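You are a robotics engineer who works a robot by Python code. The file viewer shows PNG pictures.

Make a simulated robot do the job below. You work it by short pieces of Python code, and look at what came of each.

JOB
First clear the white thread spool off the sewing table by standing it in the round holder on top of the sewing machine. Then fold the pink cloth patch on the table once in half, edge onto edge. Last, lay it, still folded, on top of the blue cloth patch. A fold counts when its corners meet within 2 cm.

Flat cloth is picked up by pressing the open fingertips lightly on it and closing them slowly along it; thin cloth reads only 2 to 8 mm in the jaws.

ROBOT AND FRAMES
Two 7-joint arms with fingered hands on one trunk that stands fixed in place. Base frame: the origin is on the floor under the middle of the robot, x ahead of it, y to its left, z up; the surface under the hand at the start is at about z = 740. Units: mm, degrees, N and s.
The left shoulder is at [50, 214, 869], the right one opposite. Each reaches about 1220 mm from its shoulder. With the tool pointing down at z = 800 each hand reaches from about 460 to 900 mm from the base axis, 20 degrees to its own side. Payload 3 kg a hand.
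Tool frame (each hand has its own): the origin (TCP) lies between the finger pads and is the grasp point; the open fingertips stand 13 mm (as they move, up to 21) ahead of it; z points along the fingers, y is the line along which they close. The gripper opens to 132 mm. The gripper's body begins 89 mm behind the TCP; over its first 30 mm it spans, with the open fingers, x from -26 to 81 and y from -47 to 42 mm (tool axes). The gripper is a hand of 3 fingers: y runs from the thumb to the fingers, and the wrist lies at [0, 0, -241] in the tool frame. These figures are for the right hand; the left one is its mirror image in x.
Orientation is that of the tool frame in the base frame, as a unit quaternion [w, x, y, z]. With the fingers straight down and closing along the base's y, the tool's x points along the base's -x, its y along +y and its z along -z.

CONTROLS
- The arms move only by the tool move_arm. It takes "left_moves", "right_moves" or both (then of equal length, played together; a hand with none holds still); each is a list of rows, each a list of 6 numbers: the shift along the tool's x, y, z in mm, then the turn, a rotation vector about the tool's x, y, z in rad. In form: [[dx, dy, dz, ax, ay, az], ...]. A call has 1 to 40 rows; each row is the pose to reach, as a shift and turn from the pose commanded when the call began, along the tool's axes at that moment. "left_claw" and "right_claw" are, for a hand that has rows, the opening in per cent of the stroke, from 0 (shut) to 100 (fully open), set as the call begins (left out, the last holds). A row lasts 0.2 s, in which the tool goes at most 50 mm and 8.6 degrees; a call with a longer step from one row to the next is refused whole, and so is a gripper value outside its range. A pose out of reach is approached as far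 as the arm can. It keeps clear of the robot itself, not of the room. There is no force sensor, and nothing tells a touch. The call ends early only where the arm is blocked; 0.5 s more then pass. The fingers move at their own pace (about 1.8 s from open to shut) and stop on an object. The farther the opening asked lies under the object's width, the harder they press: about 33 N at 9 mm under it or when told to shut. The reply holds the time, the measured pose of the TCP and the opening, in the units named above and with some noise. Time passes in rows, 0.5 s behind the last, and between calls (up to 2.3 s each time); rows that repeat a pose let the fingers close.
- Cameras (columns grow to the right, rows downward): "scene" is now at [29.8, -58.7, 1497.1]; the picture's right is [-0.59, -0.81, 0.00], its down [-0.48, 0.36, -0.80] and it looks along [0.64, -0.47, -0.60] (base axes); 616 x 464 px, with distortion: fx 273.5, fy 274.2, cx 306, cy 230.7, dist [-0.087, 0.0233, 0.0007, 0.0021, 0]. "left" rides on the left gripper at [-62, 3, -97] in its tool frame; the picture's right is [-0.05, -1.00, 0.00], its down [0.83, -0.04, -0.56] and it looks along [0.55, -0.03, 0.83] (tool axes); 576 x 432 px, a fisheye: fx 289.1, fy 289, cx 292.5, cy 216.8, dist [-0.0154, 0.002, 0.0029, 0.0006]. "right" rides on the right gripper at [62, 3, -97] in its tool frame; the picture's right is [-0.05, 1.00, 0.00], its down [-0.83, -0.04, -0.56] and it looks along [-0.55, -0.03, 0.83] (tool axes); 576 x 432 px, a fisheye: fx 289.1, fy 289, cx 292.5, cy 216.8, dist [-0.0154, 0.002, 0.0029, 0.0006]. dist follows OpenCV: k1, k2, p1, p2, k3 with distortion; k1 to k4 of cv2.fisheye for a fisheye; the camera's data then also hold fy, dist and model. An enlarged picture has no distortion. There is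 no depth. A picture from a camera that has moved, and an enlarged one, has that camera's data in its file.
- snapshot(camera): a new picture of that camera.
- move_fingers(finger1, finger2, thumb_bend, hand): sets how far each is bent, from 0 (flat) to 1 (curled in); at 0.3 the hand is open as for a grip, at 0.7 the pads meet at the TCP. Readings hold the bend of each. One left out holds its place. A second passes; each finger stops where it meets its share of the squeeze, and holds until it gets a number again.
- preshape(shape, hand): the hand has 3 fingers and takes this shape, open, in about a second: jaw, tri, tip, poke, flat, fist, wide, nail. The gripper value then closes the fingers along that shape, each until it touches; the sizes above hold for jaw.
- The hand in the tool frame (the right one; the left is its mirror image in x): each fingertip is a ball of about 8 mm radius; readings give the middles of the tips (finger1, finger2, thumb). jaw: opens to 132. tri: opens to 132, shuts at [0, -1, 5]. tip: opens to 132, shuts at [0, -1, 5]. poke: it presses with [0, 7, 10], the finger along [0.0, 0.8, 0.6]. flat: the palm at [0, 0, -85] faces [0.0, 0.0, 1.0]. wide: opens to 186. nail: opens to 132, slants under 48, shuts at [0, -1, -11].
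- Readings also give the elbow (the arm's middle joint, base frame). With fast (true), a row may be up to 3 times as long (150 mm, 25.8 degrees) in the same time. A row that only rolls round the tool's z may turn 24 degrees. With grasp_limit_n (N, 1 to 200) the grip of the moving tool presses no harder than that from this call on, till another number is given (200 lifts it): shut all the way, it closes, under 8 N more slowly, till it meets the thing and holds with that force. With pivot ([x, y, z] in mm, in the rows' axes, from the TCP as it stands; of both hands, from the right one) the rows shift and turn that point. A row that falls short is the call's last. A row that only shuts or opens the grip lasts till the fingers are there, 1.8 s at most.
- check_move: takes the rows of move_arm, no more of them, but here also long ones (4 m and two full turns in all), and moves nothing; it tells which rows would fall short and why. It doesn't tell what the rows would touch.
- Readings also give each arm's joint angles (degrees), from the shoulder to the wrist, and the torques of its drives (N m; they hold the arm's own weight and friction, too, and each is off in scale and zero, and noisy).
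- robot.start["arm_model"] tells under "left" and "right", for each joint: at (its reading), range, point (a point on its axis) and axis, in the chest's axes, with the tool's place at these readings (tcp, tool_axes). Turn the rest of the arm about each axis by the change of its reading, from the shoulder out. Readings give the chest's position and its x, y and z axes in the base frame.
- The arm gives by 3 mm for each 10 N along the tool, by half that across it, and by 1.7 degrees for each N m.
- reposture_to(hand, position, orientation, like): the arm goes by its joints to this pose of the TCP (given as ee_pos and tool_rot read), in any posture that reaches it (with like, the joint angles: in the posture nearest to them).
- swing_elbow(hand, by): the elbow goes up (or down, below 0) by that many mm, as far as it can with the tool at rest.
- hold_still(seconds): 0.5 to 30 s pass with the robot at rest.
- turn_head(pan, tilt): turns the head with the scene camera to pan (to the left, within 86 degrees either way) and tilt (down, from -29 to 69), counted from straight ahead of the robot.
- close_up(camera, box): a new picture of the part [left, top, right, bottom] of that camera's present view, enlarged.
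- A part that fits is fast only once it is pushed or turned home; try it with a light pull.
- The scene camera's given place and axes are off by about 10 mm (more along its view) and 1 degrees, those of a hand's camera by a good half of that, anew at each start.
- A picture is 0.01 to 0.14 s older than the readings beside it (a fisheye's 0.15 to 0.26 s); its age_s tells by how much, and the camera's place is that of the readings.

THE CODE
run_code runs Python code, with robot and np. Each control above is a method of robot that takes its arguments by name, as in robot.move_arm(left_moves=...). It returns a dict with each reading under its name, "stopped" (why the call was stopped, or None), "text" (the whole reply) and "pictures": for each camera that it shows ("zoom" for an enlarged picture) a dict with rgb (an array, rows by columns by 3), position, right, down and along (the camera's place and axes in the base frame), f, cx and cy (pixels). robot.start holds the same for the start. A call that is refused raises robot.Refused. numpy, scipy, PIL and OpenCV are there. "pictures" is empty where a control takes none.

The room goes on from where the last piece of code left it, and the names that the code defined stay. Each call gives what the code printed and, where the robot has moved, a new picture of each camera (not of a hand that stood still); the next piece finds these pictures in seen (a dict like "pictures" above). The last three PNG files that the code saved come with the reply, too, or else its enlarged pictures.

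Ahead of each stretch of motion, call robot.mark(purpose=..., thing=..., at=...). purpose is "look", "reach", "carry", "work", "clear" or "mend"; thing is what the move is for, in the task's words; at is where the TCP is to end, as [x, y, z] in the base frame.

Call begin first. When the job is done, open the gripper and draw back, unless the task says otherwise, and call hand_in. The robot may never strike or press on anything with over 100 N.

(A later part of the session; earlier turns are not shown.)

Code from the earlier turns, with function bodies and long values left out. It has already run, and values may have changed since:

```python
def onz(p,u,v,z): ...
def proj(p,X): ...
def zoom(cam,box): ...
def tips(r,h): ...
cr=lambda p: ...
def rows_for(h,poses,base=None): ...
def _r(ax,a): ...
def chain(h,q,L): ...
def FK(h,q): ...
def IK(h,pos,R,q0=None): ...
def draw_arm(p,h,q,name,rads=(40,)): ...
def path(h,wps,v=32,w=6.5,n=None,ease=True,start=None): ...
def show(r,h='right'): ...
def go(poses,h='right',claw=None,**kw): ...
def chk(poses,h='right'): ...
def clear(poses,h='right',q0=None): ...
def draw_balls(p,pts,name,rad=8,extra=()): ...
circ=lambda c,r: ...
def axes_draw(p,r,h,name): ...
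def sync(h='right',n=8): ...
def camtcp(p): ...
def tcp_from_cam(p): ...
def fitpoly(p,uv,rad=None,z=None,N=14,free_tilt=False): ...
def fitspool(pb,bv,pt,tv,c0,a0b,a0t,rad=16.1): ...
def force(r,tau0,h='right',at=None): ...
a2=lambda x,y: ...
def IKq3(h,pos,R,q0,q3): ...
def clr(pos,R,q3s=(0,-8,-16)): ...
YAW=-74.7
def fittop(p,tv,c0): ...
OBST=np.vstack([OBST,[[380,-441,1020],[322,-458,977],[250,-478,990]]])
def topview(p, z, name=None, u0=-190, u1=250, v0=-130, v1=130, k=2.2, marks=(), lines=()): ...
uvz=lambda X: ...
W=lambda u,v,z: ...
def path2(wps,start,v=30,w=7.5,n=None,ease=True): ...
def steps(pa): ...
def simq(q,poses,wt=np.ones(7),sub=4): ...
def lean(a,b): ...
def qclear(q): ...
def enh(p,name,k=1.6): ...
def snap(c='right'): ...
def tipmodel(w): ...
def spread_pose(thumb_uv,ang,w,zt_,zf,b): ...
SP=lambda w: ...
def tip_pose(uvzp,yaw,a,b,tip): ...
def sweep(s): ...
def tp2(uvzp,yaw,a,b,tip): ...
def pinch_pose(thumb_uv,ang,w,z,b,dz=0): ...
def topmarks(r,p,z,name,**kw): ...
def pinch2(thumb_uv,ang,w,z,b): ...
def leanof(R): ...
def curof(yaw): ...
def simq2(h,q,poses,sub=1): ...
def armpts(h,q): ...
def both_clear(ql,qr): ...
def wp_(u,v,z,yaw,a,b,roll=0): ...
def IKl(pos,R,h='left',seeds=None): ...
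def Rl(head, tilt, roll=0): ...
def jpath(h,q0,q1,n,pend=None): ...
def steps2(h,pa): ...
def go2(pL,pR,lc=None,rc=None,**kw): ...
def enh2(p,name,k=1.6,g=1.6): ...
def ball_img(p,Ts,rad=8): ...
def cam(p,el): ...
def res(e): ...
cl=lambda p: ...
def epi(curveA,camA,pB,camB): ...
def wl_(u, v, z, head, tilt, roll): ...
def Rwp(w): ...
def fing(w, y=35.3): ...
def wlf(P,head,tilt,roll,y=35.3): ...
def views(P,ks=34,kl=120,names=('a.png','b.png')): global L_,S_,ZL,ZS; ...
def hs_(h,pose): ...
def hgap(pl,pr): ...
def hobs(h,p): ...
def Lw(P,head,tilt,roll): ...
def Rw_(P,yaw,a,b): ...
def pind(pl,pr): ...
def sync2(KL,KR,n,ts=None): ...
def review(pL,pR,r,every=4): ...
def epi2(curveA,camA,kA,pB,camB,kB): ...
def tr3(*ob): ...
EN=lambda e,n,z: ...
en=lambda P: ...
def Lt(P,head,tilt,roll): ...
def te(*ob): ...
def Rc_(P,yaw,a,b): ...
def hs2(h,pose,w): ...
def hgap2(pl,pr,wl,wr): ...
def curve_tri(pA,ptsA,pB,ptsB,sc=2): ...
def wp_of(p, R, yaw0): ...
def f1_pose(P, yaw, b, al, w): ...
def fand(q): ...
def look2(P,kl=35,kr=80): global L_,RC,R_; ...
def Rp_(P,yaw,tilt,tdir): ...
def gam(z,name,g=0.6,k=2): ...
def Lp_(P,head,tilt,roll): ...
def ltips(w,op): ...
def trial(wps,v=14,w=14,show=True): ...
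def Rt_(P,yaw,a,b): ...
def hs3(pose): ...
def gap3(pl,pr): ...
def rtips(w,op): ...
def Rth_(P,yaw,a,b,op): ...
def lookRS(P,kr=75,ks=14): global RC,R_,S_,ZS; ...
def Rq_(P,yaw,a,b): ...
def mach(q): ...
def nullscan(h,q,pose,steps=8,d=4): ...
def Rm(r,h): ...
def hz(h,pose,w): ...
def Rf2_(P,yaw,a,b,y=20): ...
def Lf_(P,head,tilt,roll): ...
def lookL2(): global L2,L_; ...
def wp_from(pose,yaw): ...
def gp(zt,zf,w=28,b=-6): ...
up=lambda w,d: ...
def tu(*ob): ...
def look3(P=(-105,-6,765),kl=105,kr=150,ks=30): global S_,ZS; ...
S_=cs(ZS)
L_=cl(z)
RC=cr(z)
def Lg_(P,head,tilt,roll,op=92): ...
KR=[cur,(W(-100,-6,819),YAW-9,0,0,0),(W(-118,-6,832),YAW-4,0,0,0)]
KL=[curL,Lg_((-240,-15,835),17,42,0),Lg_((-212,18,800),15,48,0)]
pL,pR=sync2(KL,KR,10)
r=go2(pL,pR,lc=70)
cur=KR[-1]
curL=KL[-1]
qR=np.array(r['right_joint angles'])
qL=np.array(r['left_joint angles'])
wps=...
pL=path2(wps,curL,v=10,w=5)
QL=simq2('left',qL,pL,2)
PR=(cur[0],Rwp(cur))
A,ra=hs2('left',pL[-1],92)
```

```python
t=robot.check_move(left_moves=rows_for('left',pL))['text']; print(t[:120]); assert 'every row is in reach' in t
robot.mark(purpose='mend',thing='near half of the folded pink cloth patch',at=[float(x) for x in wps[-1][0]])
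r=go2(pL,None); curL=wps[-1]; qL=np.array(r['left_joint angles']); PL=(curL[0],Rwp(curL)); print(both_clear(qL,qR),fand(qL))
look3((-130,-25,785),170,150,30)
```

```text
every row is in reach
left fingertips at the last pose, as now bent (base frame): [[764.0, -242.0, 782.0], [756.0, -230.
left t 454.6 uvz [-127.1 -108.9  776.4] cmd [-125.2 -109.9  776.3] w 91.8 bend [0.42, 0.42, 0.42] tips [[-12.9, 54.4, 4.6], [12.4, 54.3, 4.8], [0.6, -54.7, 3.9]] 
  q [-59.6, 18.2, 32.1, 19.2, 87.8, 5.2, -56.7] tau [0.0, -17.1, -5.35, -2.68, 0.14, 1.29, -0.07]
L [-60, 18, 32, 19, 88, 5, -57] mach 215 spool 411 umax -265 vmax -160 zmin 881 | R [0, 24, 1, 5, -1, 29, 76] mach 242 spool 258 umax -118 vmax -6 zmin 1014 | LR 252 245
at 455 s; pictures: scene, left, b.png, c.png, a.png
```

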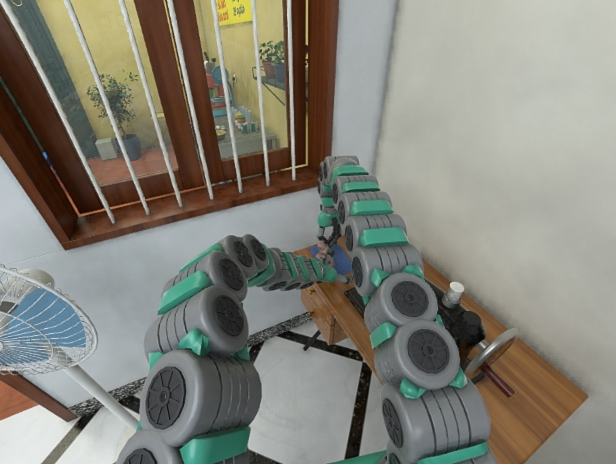

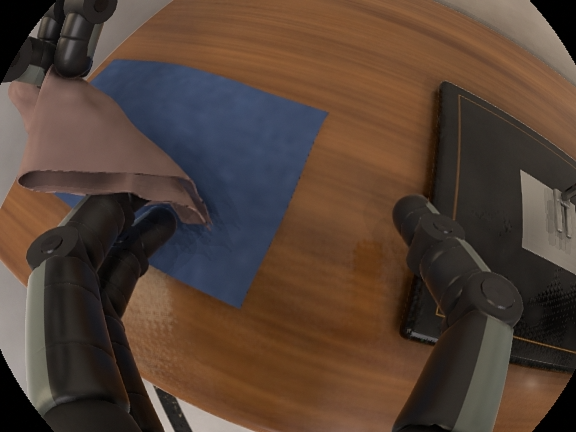

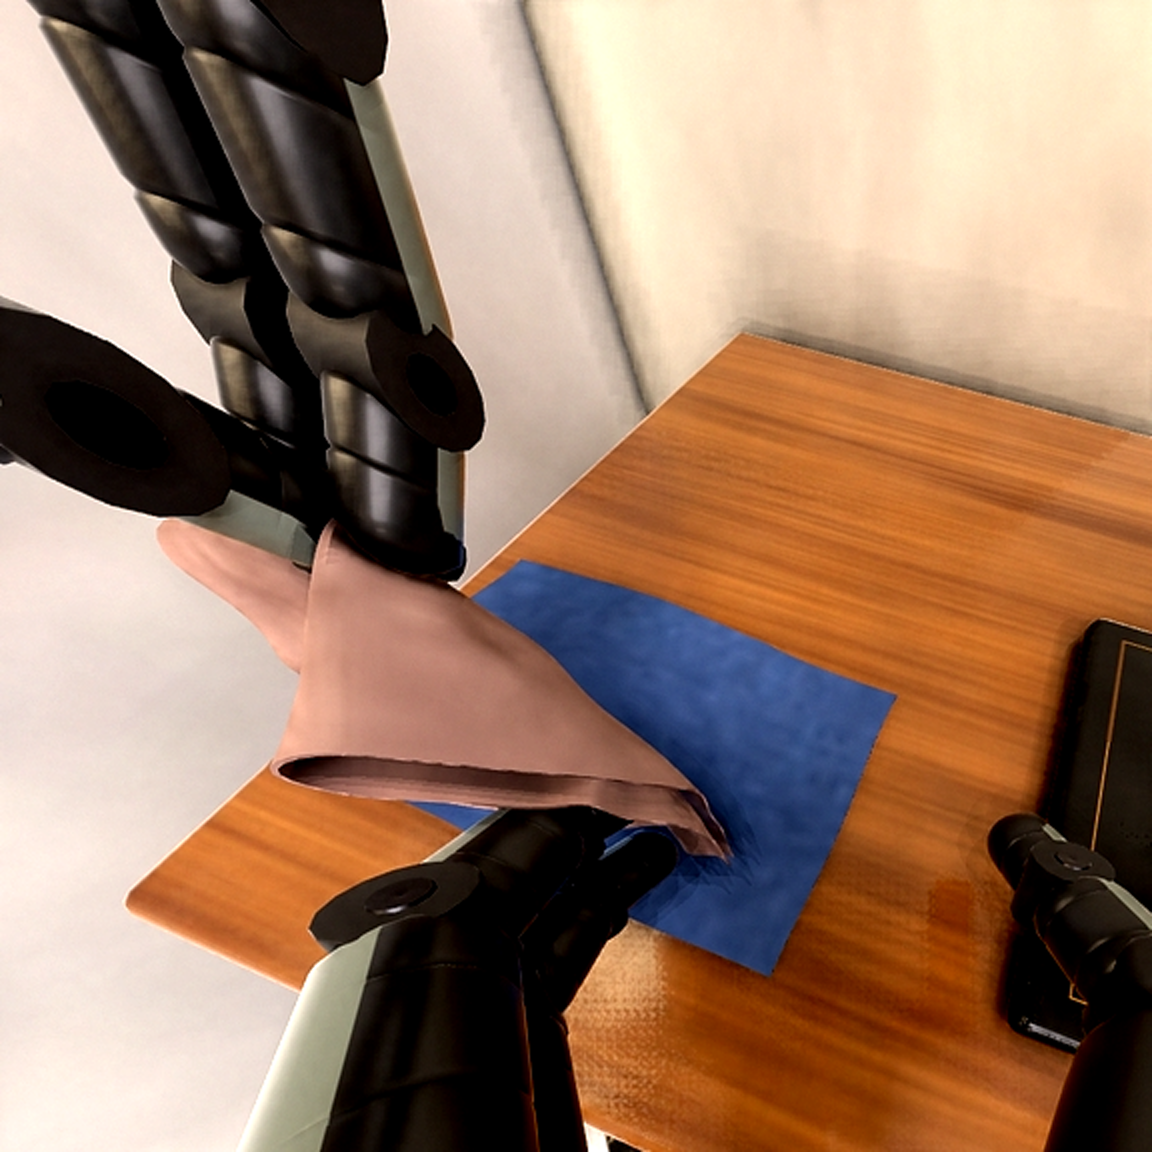

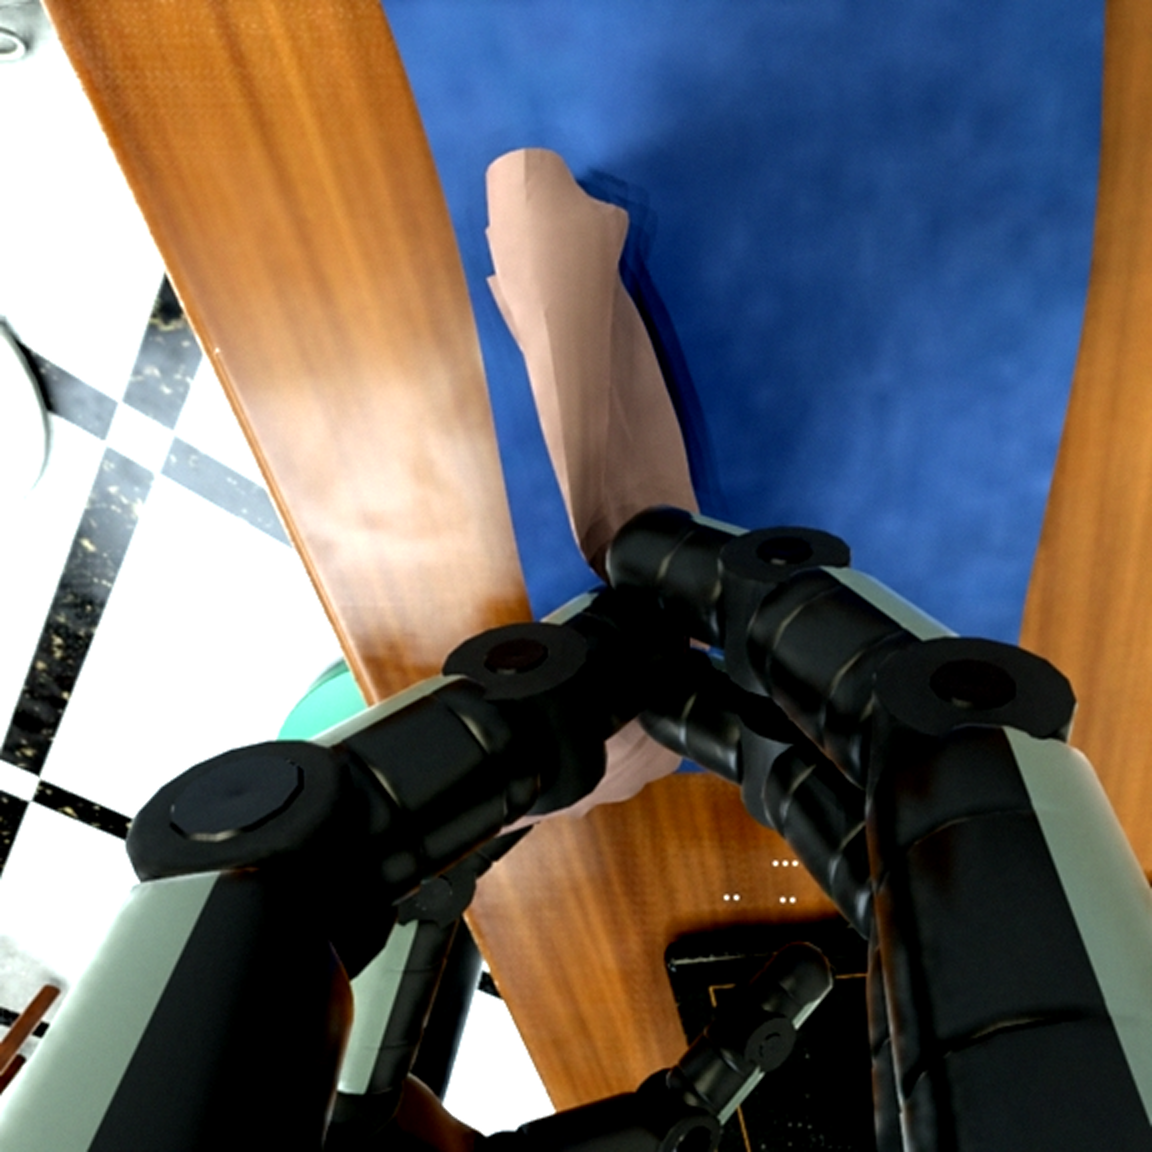

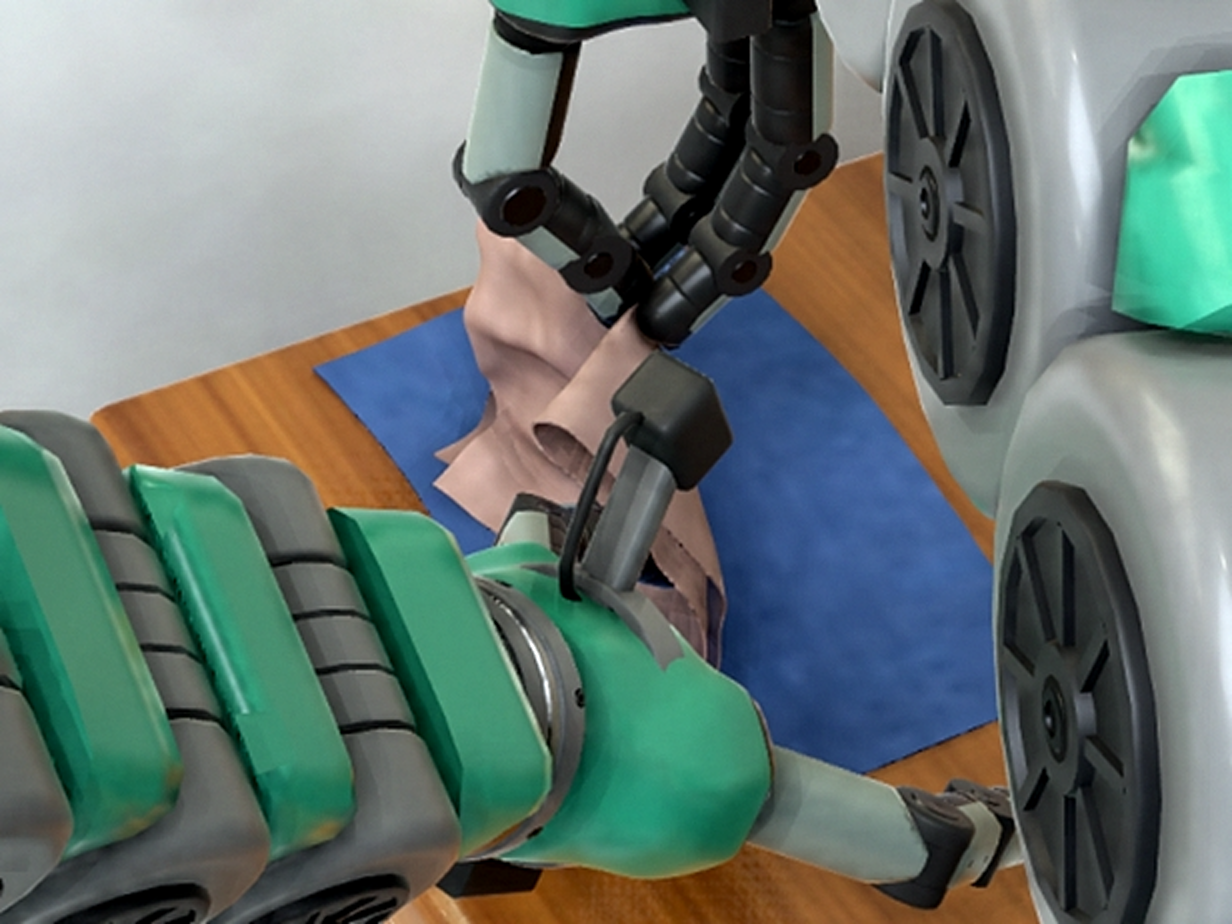

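```python
print('cnear',tu((L_,274/2,768/2),(S_,534/2,428/2)))
print('p1',uvz(onz(S_,435/2,453/2,742)).round(1),'p2',tu((S_,433/2,485/2),(RC,487/2,277/2)))
for nm,(u,v) in dict(p3=(728,859),p4=(733,852),bend=(702,795),mid=(600,785)).items(): print(nm,[uvz(onz(L_,u/2,v/2,z)).round().tolist() for z in (742,760,780,800)])
print({k:uvz(v).round().tolist() for k,v in zip(('f1','f2','th'),tips(r,'left'))})
pl=snap('left'); c=proj(cl(pl),W(-135,-72,755))[0]; k=45; z=zoom('left',[int(c[0]-k),int(c[1]-k),int(c[0]+k),int(c[1]+k)]); gam(z,'b.png',0.7,2); L2=cl(z)
```

```text
cnear (array([-167.9,  -42.6,  828.5]), [1.1, 1.1])
p1 [-149.9   43.4  742. ] p2 (array([-154.7,   34.2,  739.7]), [0.4, 0.4])
p3 [[-135.0, -73.0, 742.0], [-140.0, -80.0, 760.0], [-144.0, -88.0, 780.0], [-149.0, -95.0, 800.0]]
p4 [[-132.0, -74.0, 742.0], [-137.0, -80.0, 760.0], [-142.0, -88.0, 780.0], [-147.0, -95.0, 800.0]]
bend [[-116.0, -51.0, 742.0], [-122.0, -61.0, 760.0], [-130.0, -72.0, 780.0], [-137.0, -83.0, 800.0]]
mid [[-127.0, -13.0, 742.0], [-132.0, -28.0, 760.0], [-138.0, -44.0, 780.0], [-144.0, -61.0, 800.0]]
{'f1': [-135.0, -54.0, 784.0], 'f2': [-149.0, -59.0, 763.0], 'th': [-106.0, -159.0, 774.0]}
at 455 s; pictures: b.png
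```

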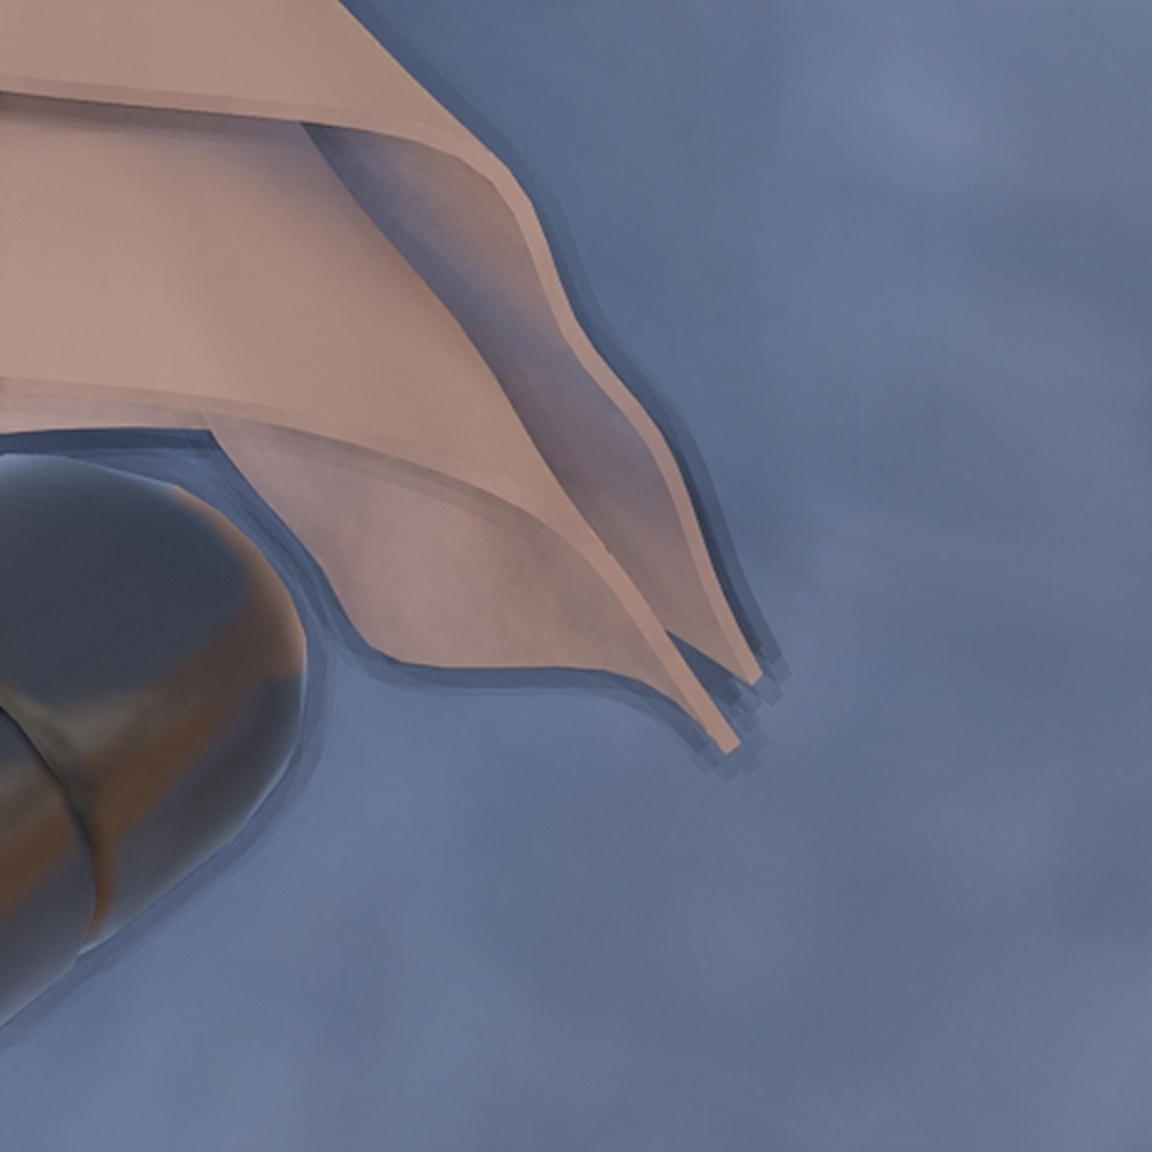

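```python
def Lu_(P,head,tilt,roll,op=92):
    w=wl_(0,0,0,head,tilt,roll); return (W(*P)-Rwp(w)@np.array([-12,op/2+8,5]),)+w[1:]
print(uvz(curL[0]+Rwp(curL)@np.array([-12,54,5])).round(1))
KL=[curL,Lu_((-143,-48,785),20,55,0),Lu_((-151,-39,796),20,55,0),Lu_((-140,-47,802),20,55,0),Lu_((-126,-53,800),20,55,0),Lu_((-110,-54,794),20,55,0),Lu_((-97,-54,786),20,55,0)]
Rr=lambda u,z,dy:(W(u,-6,z),YAW+dy,0,0,0)
KR=[cur,cur,cur,Rr(-117,831.5,-3),Rr(-112,828,-1),Rr(-98,818,0),Rr(-82,804,0)]
pL,pR=sync2(KL,KR,16)
print(steps2('left',pL),steps2('right',pR))
QL=simq2('left',qL,pL,2); QR=simq2('right',qR,pR,2)
print([hgap2(a,b,92,0)[0] for a,b in zip(pL,pR)],both_clear(QL[-1],QR[-1]))
A,ra=hs2('left',pL[-1],92); print(np.round((np.linalg.norm(A[:,None]-OBST[None],axis=2).min(1)-ra)).tolist(),[uvz(a).round().tolist() for a in A[[0,8,9,10]]])
print(robot.check_move(left_moves=rows_for('left',pL),right_moves=rows_for('right',pR))['text'][:40])
```

```text
[-133.3  -55.4  783.3]
(np.float64(8.106628202718047), np.float64(0.0)) (np.float64(8.506792038008863), np.float64(0.9222842979691873))
[28, 28, 28, 27, 21, 18, 15, 15, 15, 16, 15, 14, 14, 12, 11, 11] L [-59, 20, 27, 18, 91, 6, -49] mach 179 spool 391 umax -228 vmax -159 zmin 883 | R [2, 25, 2, 4, -1, 29, 69] mach 206 spool 235 umax -82 vmax -6 zmin 985 | LR 233
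[189.0, 178.0, 200.0, 189.0, 200.0, 190.0, 177.0, 165.0, 111.0, 83.0, 60.0, 82.0, 103.0, 130.0, 161.0, 93.0, 156.0] [[-110.0, -59.0, 766.0], [-67.0, -159.0, 777.0], [-68.0, -184.0, 783.0], [-82.0, -202.0, 797.0]]
every row is in reach
left fingertips at
at 455 s; pictures: scene
```

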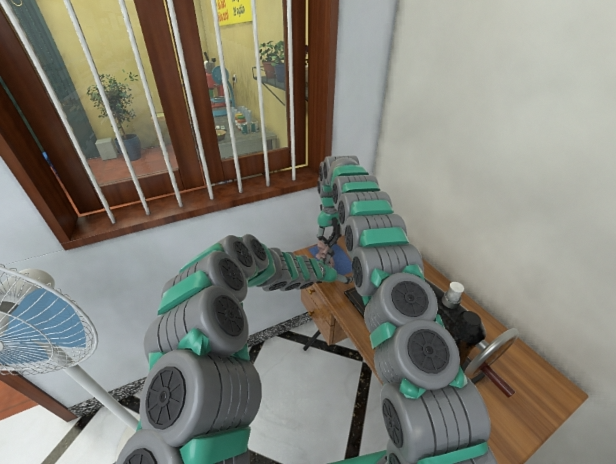

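```python
robot.mark(purpose='carry',thing='folded pink cloth patch',at=[float(x) for x in W(-58,-6,758)])
r=go2(pL,pR); cur=KR[-1]; curL=KL[-1]; qR=np.array(r['right_joint angles']); qL=np.array(r['left_joint angles']); PL=(curL[0],Rwp(curL))
look3((-110,-25,770),170,150,30)
```

```text
left t 458.1 uvz [ -90.6 -108.6  777.5] cmd [ -88.8 -108.5  779. ] w 91.8 bend [0.42, 0.42, 0.42] tips [[-12.9, 54.4, 4.6], [12.4, 54.3, 4.8], [0.6, -54.7, 3.9]] 
  q [-59.3, 19.7, 27.6, 18.2, 89.7, 5.7, -48.9] tau [-0.11, -23.54, -4.08, -2.31, 0.28, 0.88, -0.05]
right t 458.1 uvz [-82.4  -5.  803.3] cmd [-82.  -6. 804.] w 0.0 bend [0.72, 0.72, 0.7] tips [[12.0, 1.2, 6.1], [-12.2, 1.8, 5.2], [-0.3, -4.6, 4.0]] 
  q [2.2, 25.1, 1.8, 4.0, -1.0, 29.6, 69.3] tau [-0.68, -24.71, -0.63, -5.27, -0.07, 0.14, -0.04]
at 458 s; pictures: scene, right, left, b.png, c.png, a.png
```

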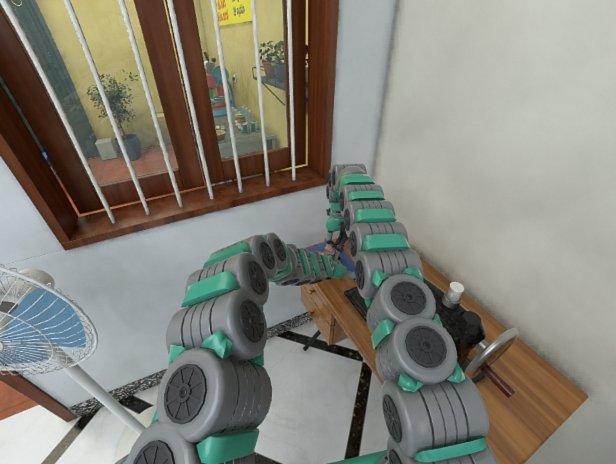

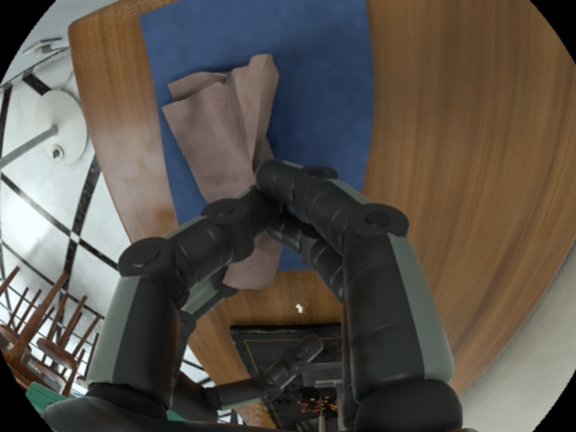

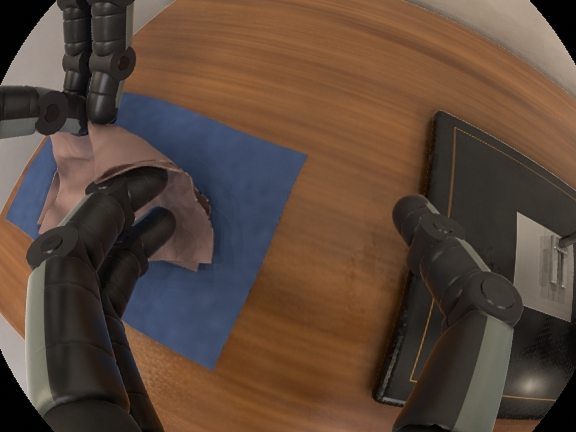

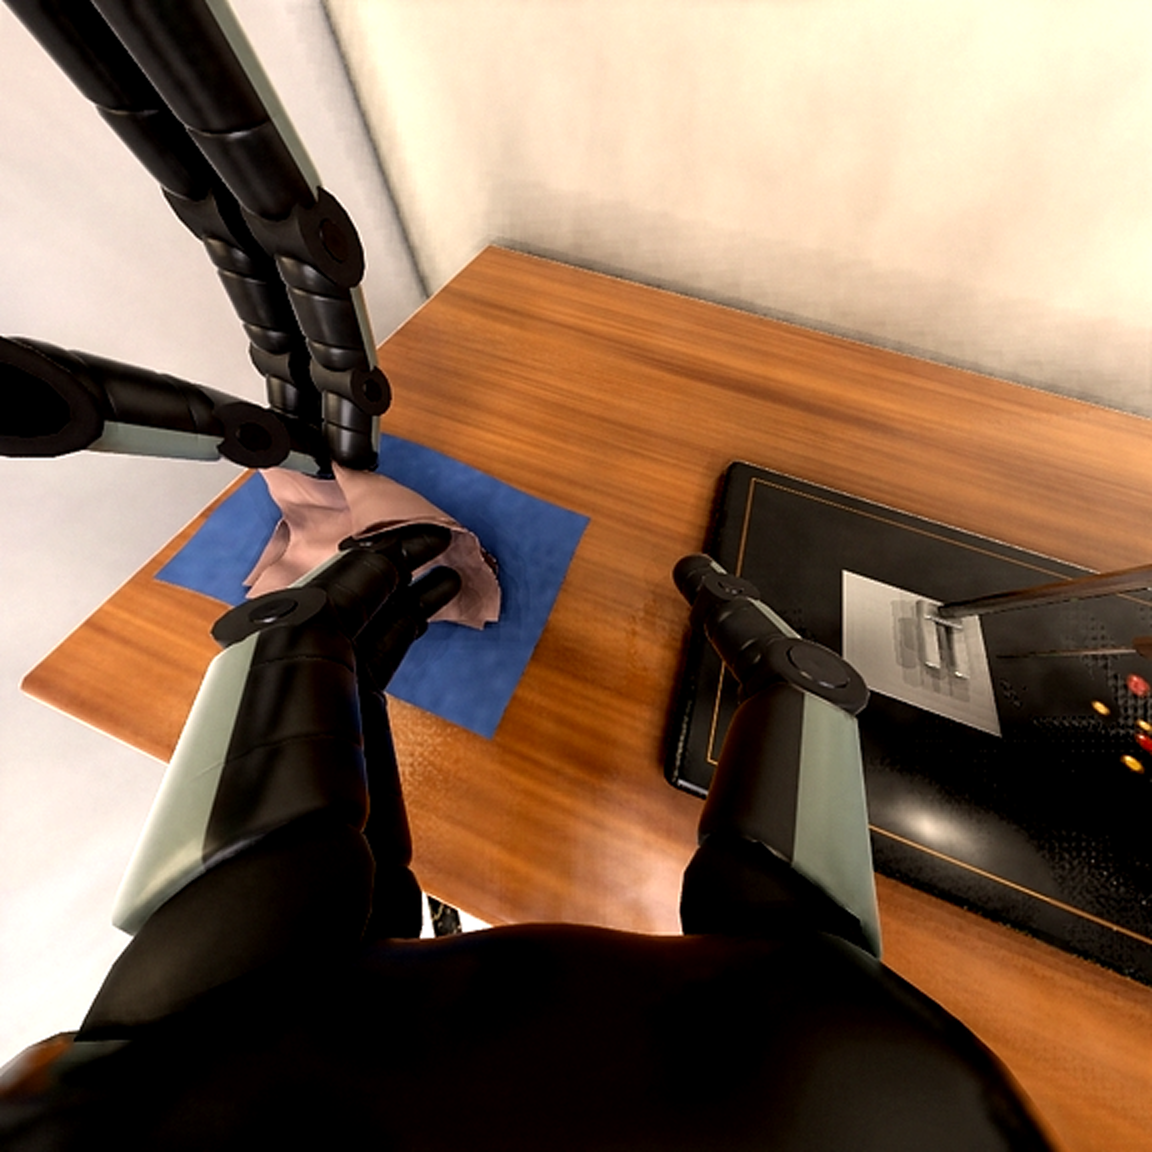

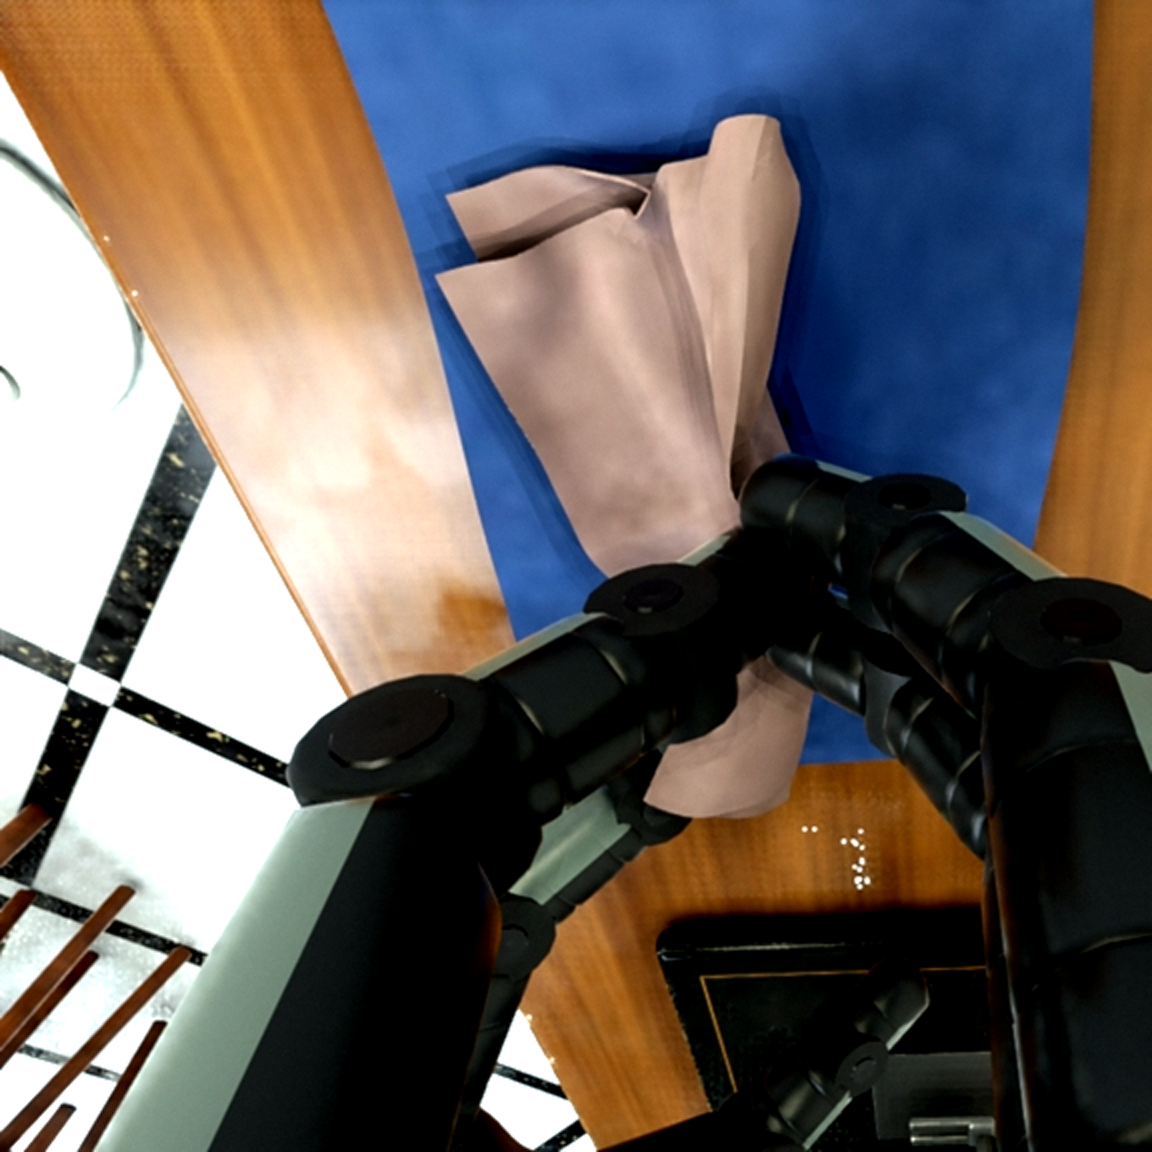

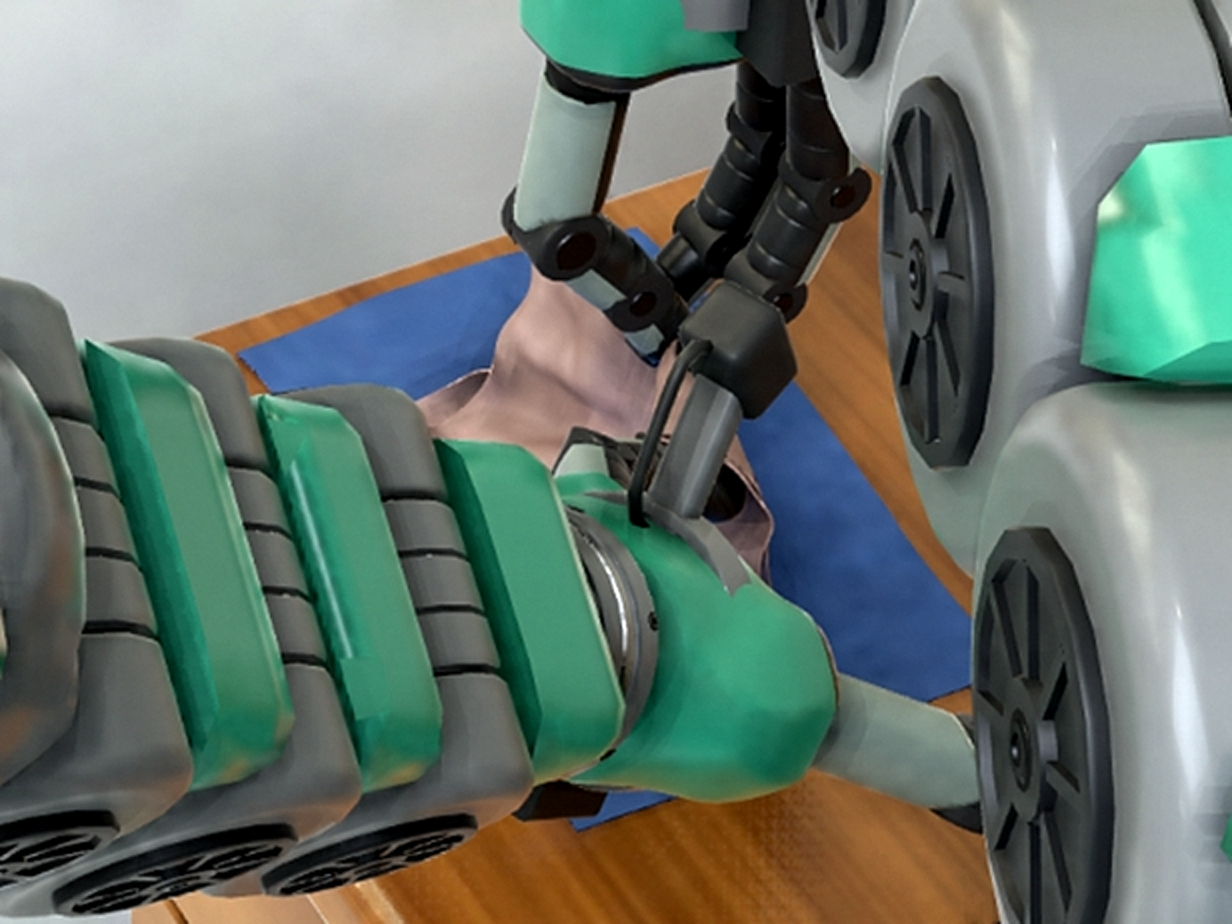

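```python
RCw=RC
for nm,(u,v) in dict(p1=(446,194),p2=(435,274),cfar=(748,115),cn1=(644,799),cn2=(770,812)).items(): print(nm,[uvz(onz(RCw,u/2,v/2,z)).round(1).tolist() for z in (743,747,770,800)])
pl=snap('left'); Lf=cl(pl); c=proj(Lf,W(-108,-55,775))[0]; k=70; z=zoom('left',[int(c[0]-k),int(c[1]-k),int(c[0]+k),int(c[1]+k)]); gam(z,'b.png',0.7,2); L2=cl(z)
c=proj(Lf,W(-140,35,748))[0]; k=35; c=np.clip(c,k,[576-k,432-k]); z=zoom('left',[int(c[0]-k),int(c[1]-k),int(c[0]+k),int(c[1]+k)]); gam(z,'a.png',0.7,2); L3=cl(z)
```

```text
p1 [[-145.8, 45.0, 743.0], [-144.0, 45.3, 747.0], [-133.4, 47.2, 770.0], [-119.5, 49.6, 800.0]]
p2 [[-152.3, 31.8, 743.0], [-150.3, 32.5, 747.0], [-138.8, 36.2, 770.0], [-123.7, 41.1, 800.0]]
cfar [[-90.1, 54.4, 743.0], [-89.6, 54.5, 747.0], [-87.1, 55.0, 770.0], [-83.8, 55.6, 800.0]]
cn1 [[-139.4, -111.5, 743.0], [-137.7, -107.3, 747.0], [-128.0, -82.7, 770.0], [-115.4, -50.8, 800.0]]
cn2 [[-103.2, -118.3, 743.0], [-102.4, -113.9, 747.0], [-98.0, -88.4, 770.0], [-92.2, -55.1, 800.0]]
at 458 s; pictures: b.png, a.png
```

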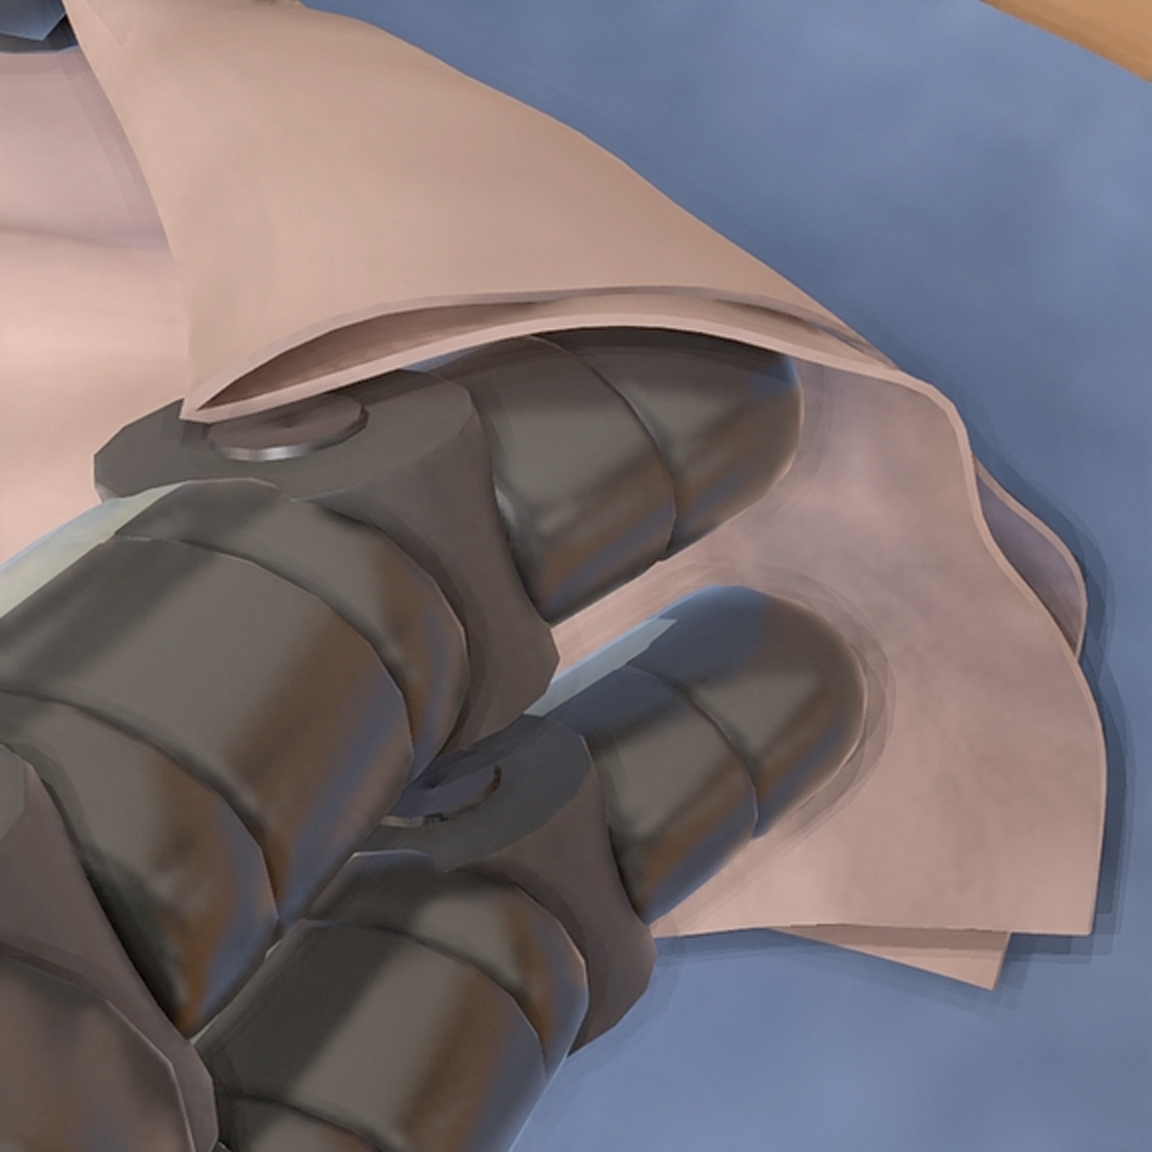

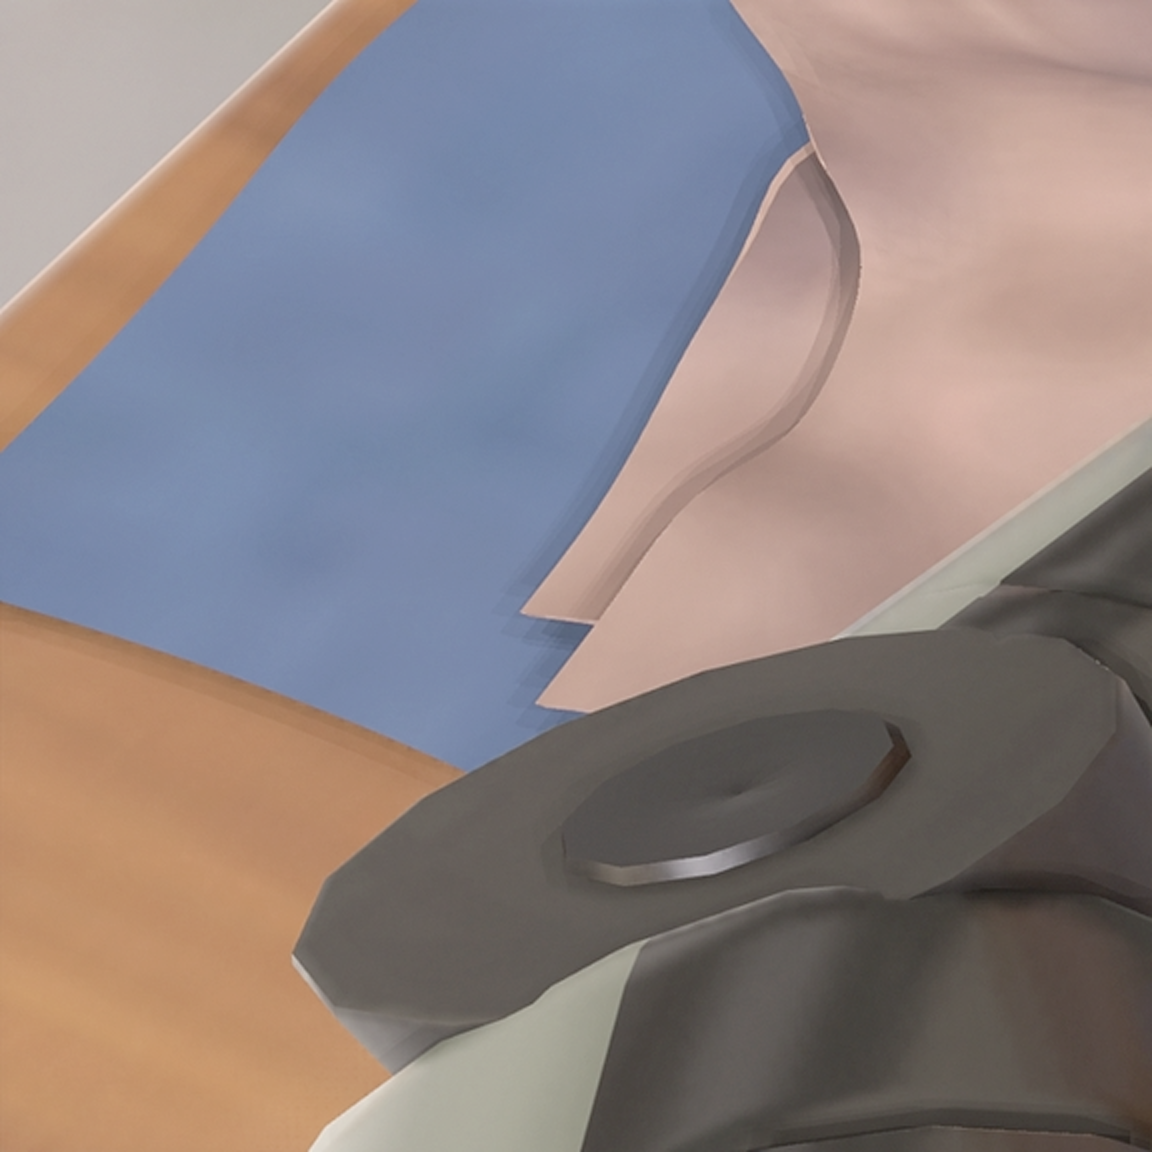

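```python
print('p1',tu((L3,520/2,613/2),(RCw,446/2,194/2)),'p2',tu((L3,536/2,705/2),(RCw,435/2,274/2)))
print('cnear',tu((L2,183/2,415/2),(RCw,644/2,799/2)))
print('p3',[uvz(onz(L2,1091/2,934/2,z)).round(1).tolist() for z in (743,747)],'p4',uvz(onz(L2,993/2,989/2,742)).round(1))
for nm,(u,v) in dict(a=(650,300),b=(940,395),c=(1085,600)).items(): print(nm,[(uvz(onz(L2,u/2,v/2,z)).round().tolist(),(proj(RCw,onz(L2,u/2,v/2,z))*2).round().tolist()) for z in (750,770,790,800)])
print({k:uvz(v).round().tolist() for k,v in zip(('f1','f2','th'),tips(r,'left'))})
print('blue',uvz(onz(cr(seen['right']),141,15,741)).round(1),uvz(onz(cl(seen['left']),214,367,741)).round(1),uvz(onz(cl(seen['left']),308,156,741)).round(1))
```

```text
p1 (array([-145.6,   45.4,  745.5]), [0.9, 0.9]) p2 (array([-149.7,   33.2,  750.4]), [1.0, 1.0])
cnear (array([-114.3,  -46. ,  804.4]), [0.7, 0.7])
p3 [[-114.9, -81.3, 743.0], [-115.3, -82.6, 747.0]] p4 [-121.8  -75.8  742. ]
a [([-79.0, -21.0, 750.0], [[834.0, 523.0]]), ([-87.0, -36.0, 770.0], [[799.0, 637.0]]), ([-95.0, -52.0, 790.0], [[761.0, 762.0]]), ([-98.0, -60.0, 800.0], [[740.0, 829.0]])]
b [([-78.0, -49.0, 750.0], [[846.0, 630.0]]), ([-86.0, -60.0, 770.0], [[813.0, 724.0]]), ([-94.0, -72.0, 790.0], [[775.0, 830.0]]), ([-98.0, -77.0, 800.0], [[754.0, 887.0]])]
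c [([-90.0, -70.0, 750.0], [[799.0, 700.0]]), ([-96.0, -78.0, 770.0], [[772.0, 782.0]]), ([-102.0, -86.0, 790.0], [[741.0, 875.0]]), ([-105.0, -90.0, 800.0], [[724.0, 926.0]])]
{'f1': [-99.0, -54.0, 785.0], 'f2': [-112.0, -59.0, 765.0], 'th': [-69.0, -159.0, 775.0]}
blue [-158.4   90.8  741. ] [-161.8 -102.4  741. ] [ -36.6 -103.4  741. ]
at 458 s; pictures: none, as the robot has not moved
```

```python
Rr2=lambda u,v,z,dy:(W(u,v,z),YAW+dy,0,0,0)
KR=[cur,Rr2(-72,-6,790,1),Rr2(-64,-5,774,3),Rr2(-59,-4,763,5),Rr2(-58,-4,760,6)]
KL=[curL,Lu_((-98,-55,786),20,55,0),Lu_((-94,-56,785),20,55,0),Lu_((-80,-58,782),20,55,0),Lu_((-62,-61,777),20,55,0)]
pL,pR=sync2(KL,KR,12)
print(steps2('left',pL),steps2('right',pR))
QL=simq2('left',qL,pL,2); QR=simq2('right',qR,pR,2)
print([hgap2(a,b,92,0) for a,b in zip(pL,pR)],both_clear(QL[-1],QR[-1]))
A,ra=hs2('left',pL[-1],92); print(np.round((np.linalg.norm(A[:,None]-OBST[None],axis=2).min(1)-ra)).tolist(),[uvz(a).round().tolist() for a in A[[0,8,9,10]]])
Lf=cl(seen['left'])
print('plate corner',[uvz(onz(Lf,437,112,z)).round().tolist() for z in (745,750,755)], 'foot',[uvz(onz(Lf,553,260,z)).round().tolist() for z in (750,760)])
```

```text
(np.float64(7.03082224721756), np.float64(0.0)) (np.float64(7.295269818278835), np.float64(0.8317872030720084))
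[(10, (3, 9)), (9, (3, 9)), (9, (5, 10)), (8, (5, 10)), (8, (5, 10)), (9, (5, 10)), (8, (3, 10)), (9, (5, 10)), (8, (5, 10)), (9, (5, 10)), (10, (5, 10)), (11, (5, 10))] L [-60, 21, 24, 17, 93, 6, -44] mach 144 spool 369 umax -193 vmax -166 zmin 874 | R [4, 27, 1, 3, 0, 29, 62] mach 165 spool 213 umax -58 vmax -4 zmin 941 | LR 200
[183.0, 173.0, 190.0, 181.0, 186.0, 176.0, 159.0, 147.0, 109.0, 82.0, 60.0, 69.0, 74.0, 96.0, 126.0, 67.0, 128.0] [[-75.0, -66.0, 757.0], [-32.0, -166.0, 768.0], [-33.0, -191.0, 774.0], [-47.0, -209.0, 788.0]]
plate corner [[40.0, -177.0, 745.0], [34.0, -175.0, 750.0], [28.0, -173.0, 755.0]] foot [[-40.0, -288.0, 750.0], [-47.0, -276.0, 760.0]]
at 458 s; pictures: none, as the robot has not moved
```

```python
r=go2(pL,pR); cur=KR[-1]; curL=KL[-1]; qR=np.array(r['right_joint angles']); qL=np.array(r['left_joint angles']); PL=(curL[0],Rwp(curL))
look3((-85,-40,755),110,170,30)
```

```text
left t 461.5 uvz [ -57.9 -115.2  769.5] cmd [ -53.8 -115.5  770. ] w 91.8 bend [0.42, 0.42, 0.42] tips [[-12.9, 54.4, 4.6], [12.4, 54.3, 4.8], [0.6, -54.7, 3.9]] 
  q [-61.0, 21.2, 25.3, 16.9, 92.2, 6.0, -44.2] tau [0.09, -23.63, -3.06, -3.42, 0.29, 0.5, -0.08]
right t 461.5 uvz [-57.9  -4.  759.6] cmd [-58.  -4. 760.] w 0.0 bend [0.72, 0.72, 0.7] tips [[12.0, 1.2, 6.1], [-12.2, 1.8, 5.2], [-0.3, -4.6, 4.0]] 
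  q [4.2, 26.9, 1.5, 3.0, -0.6, 29.1, 61.7] tau [-0.59, -23.14, -0.36, -3.8, -0.01, 0.06, -0.03]
at 462 s; pictures: scene, right, left, b.png, c.png, a.png
```

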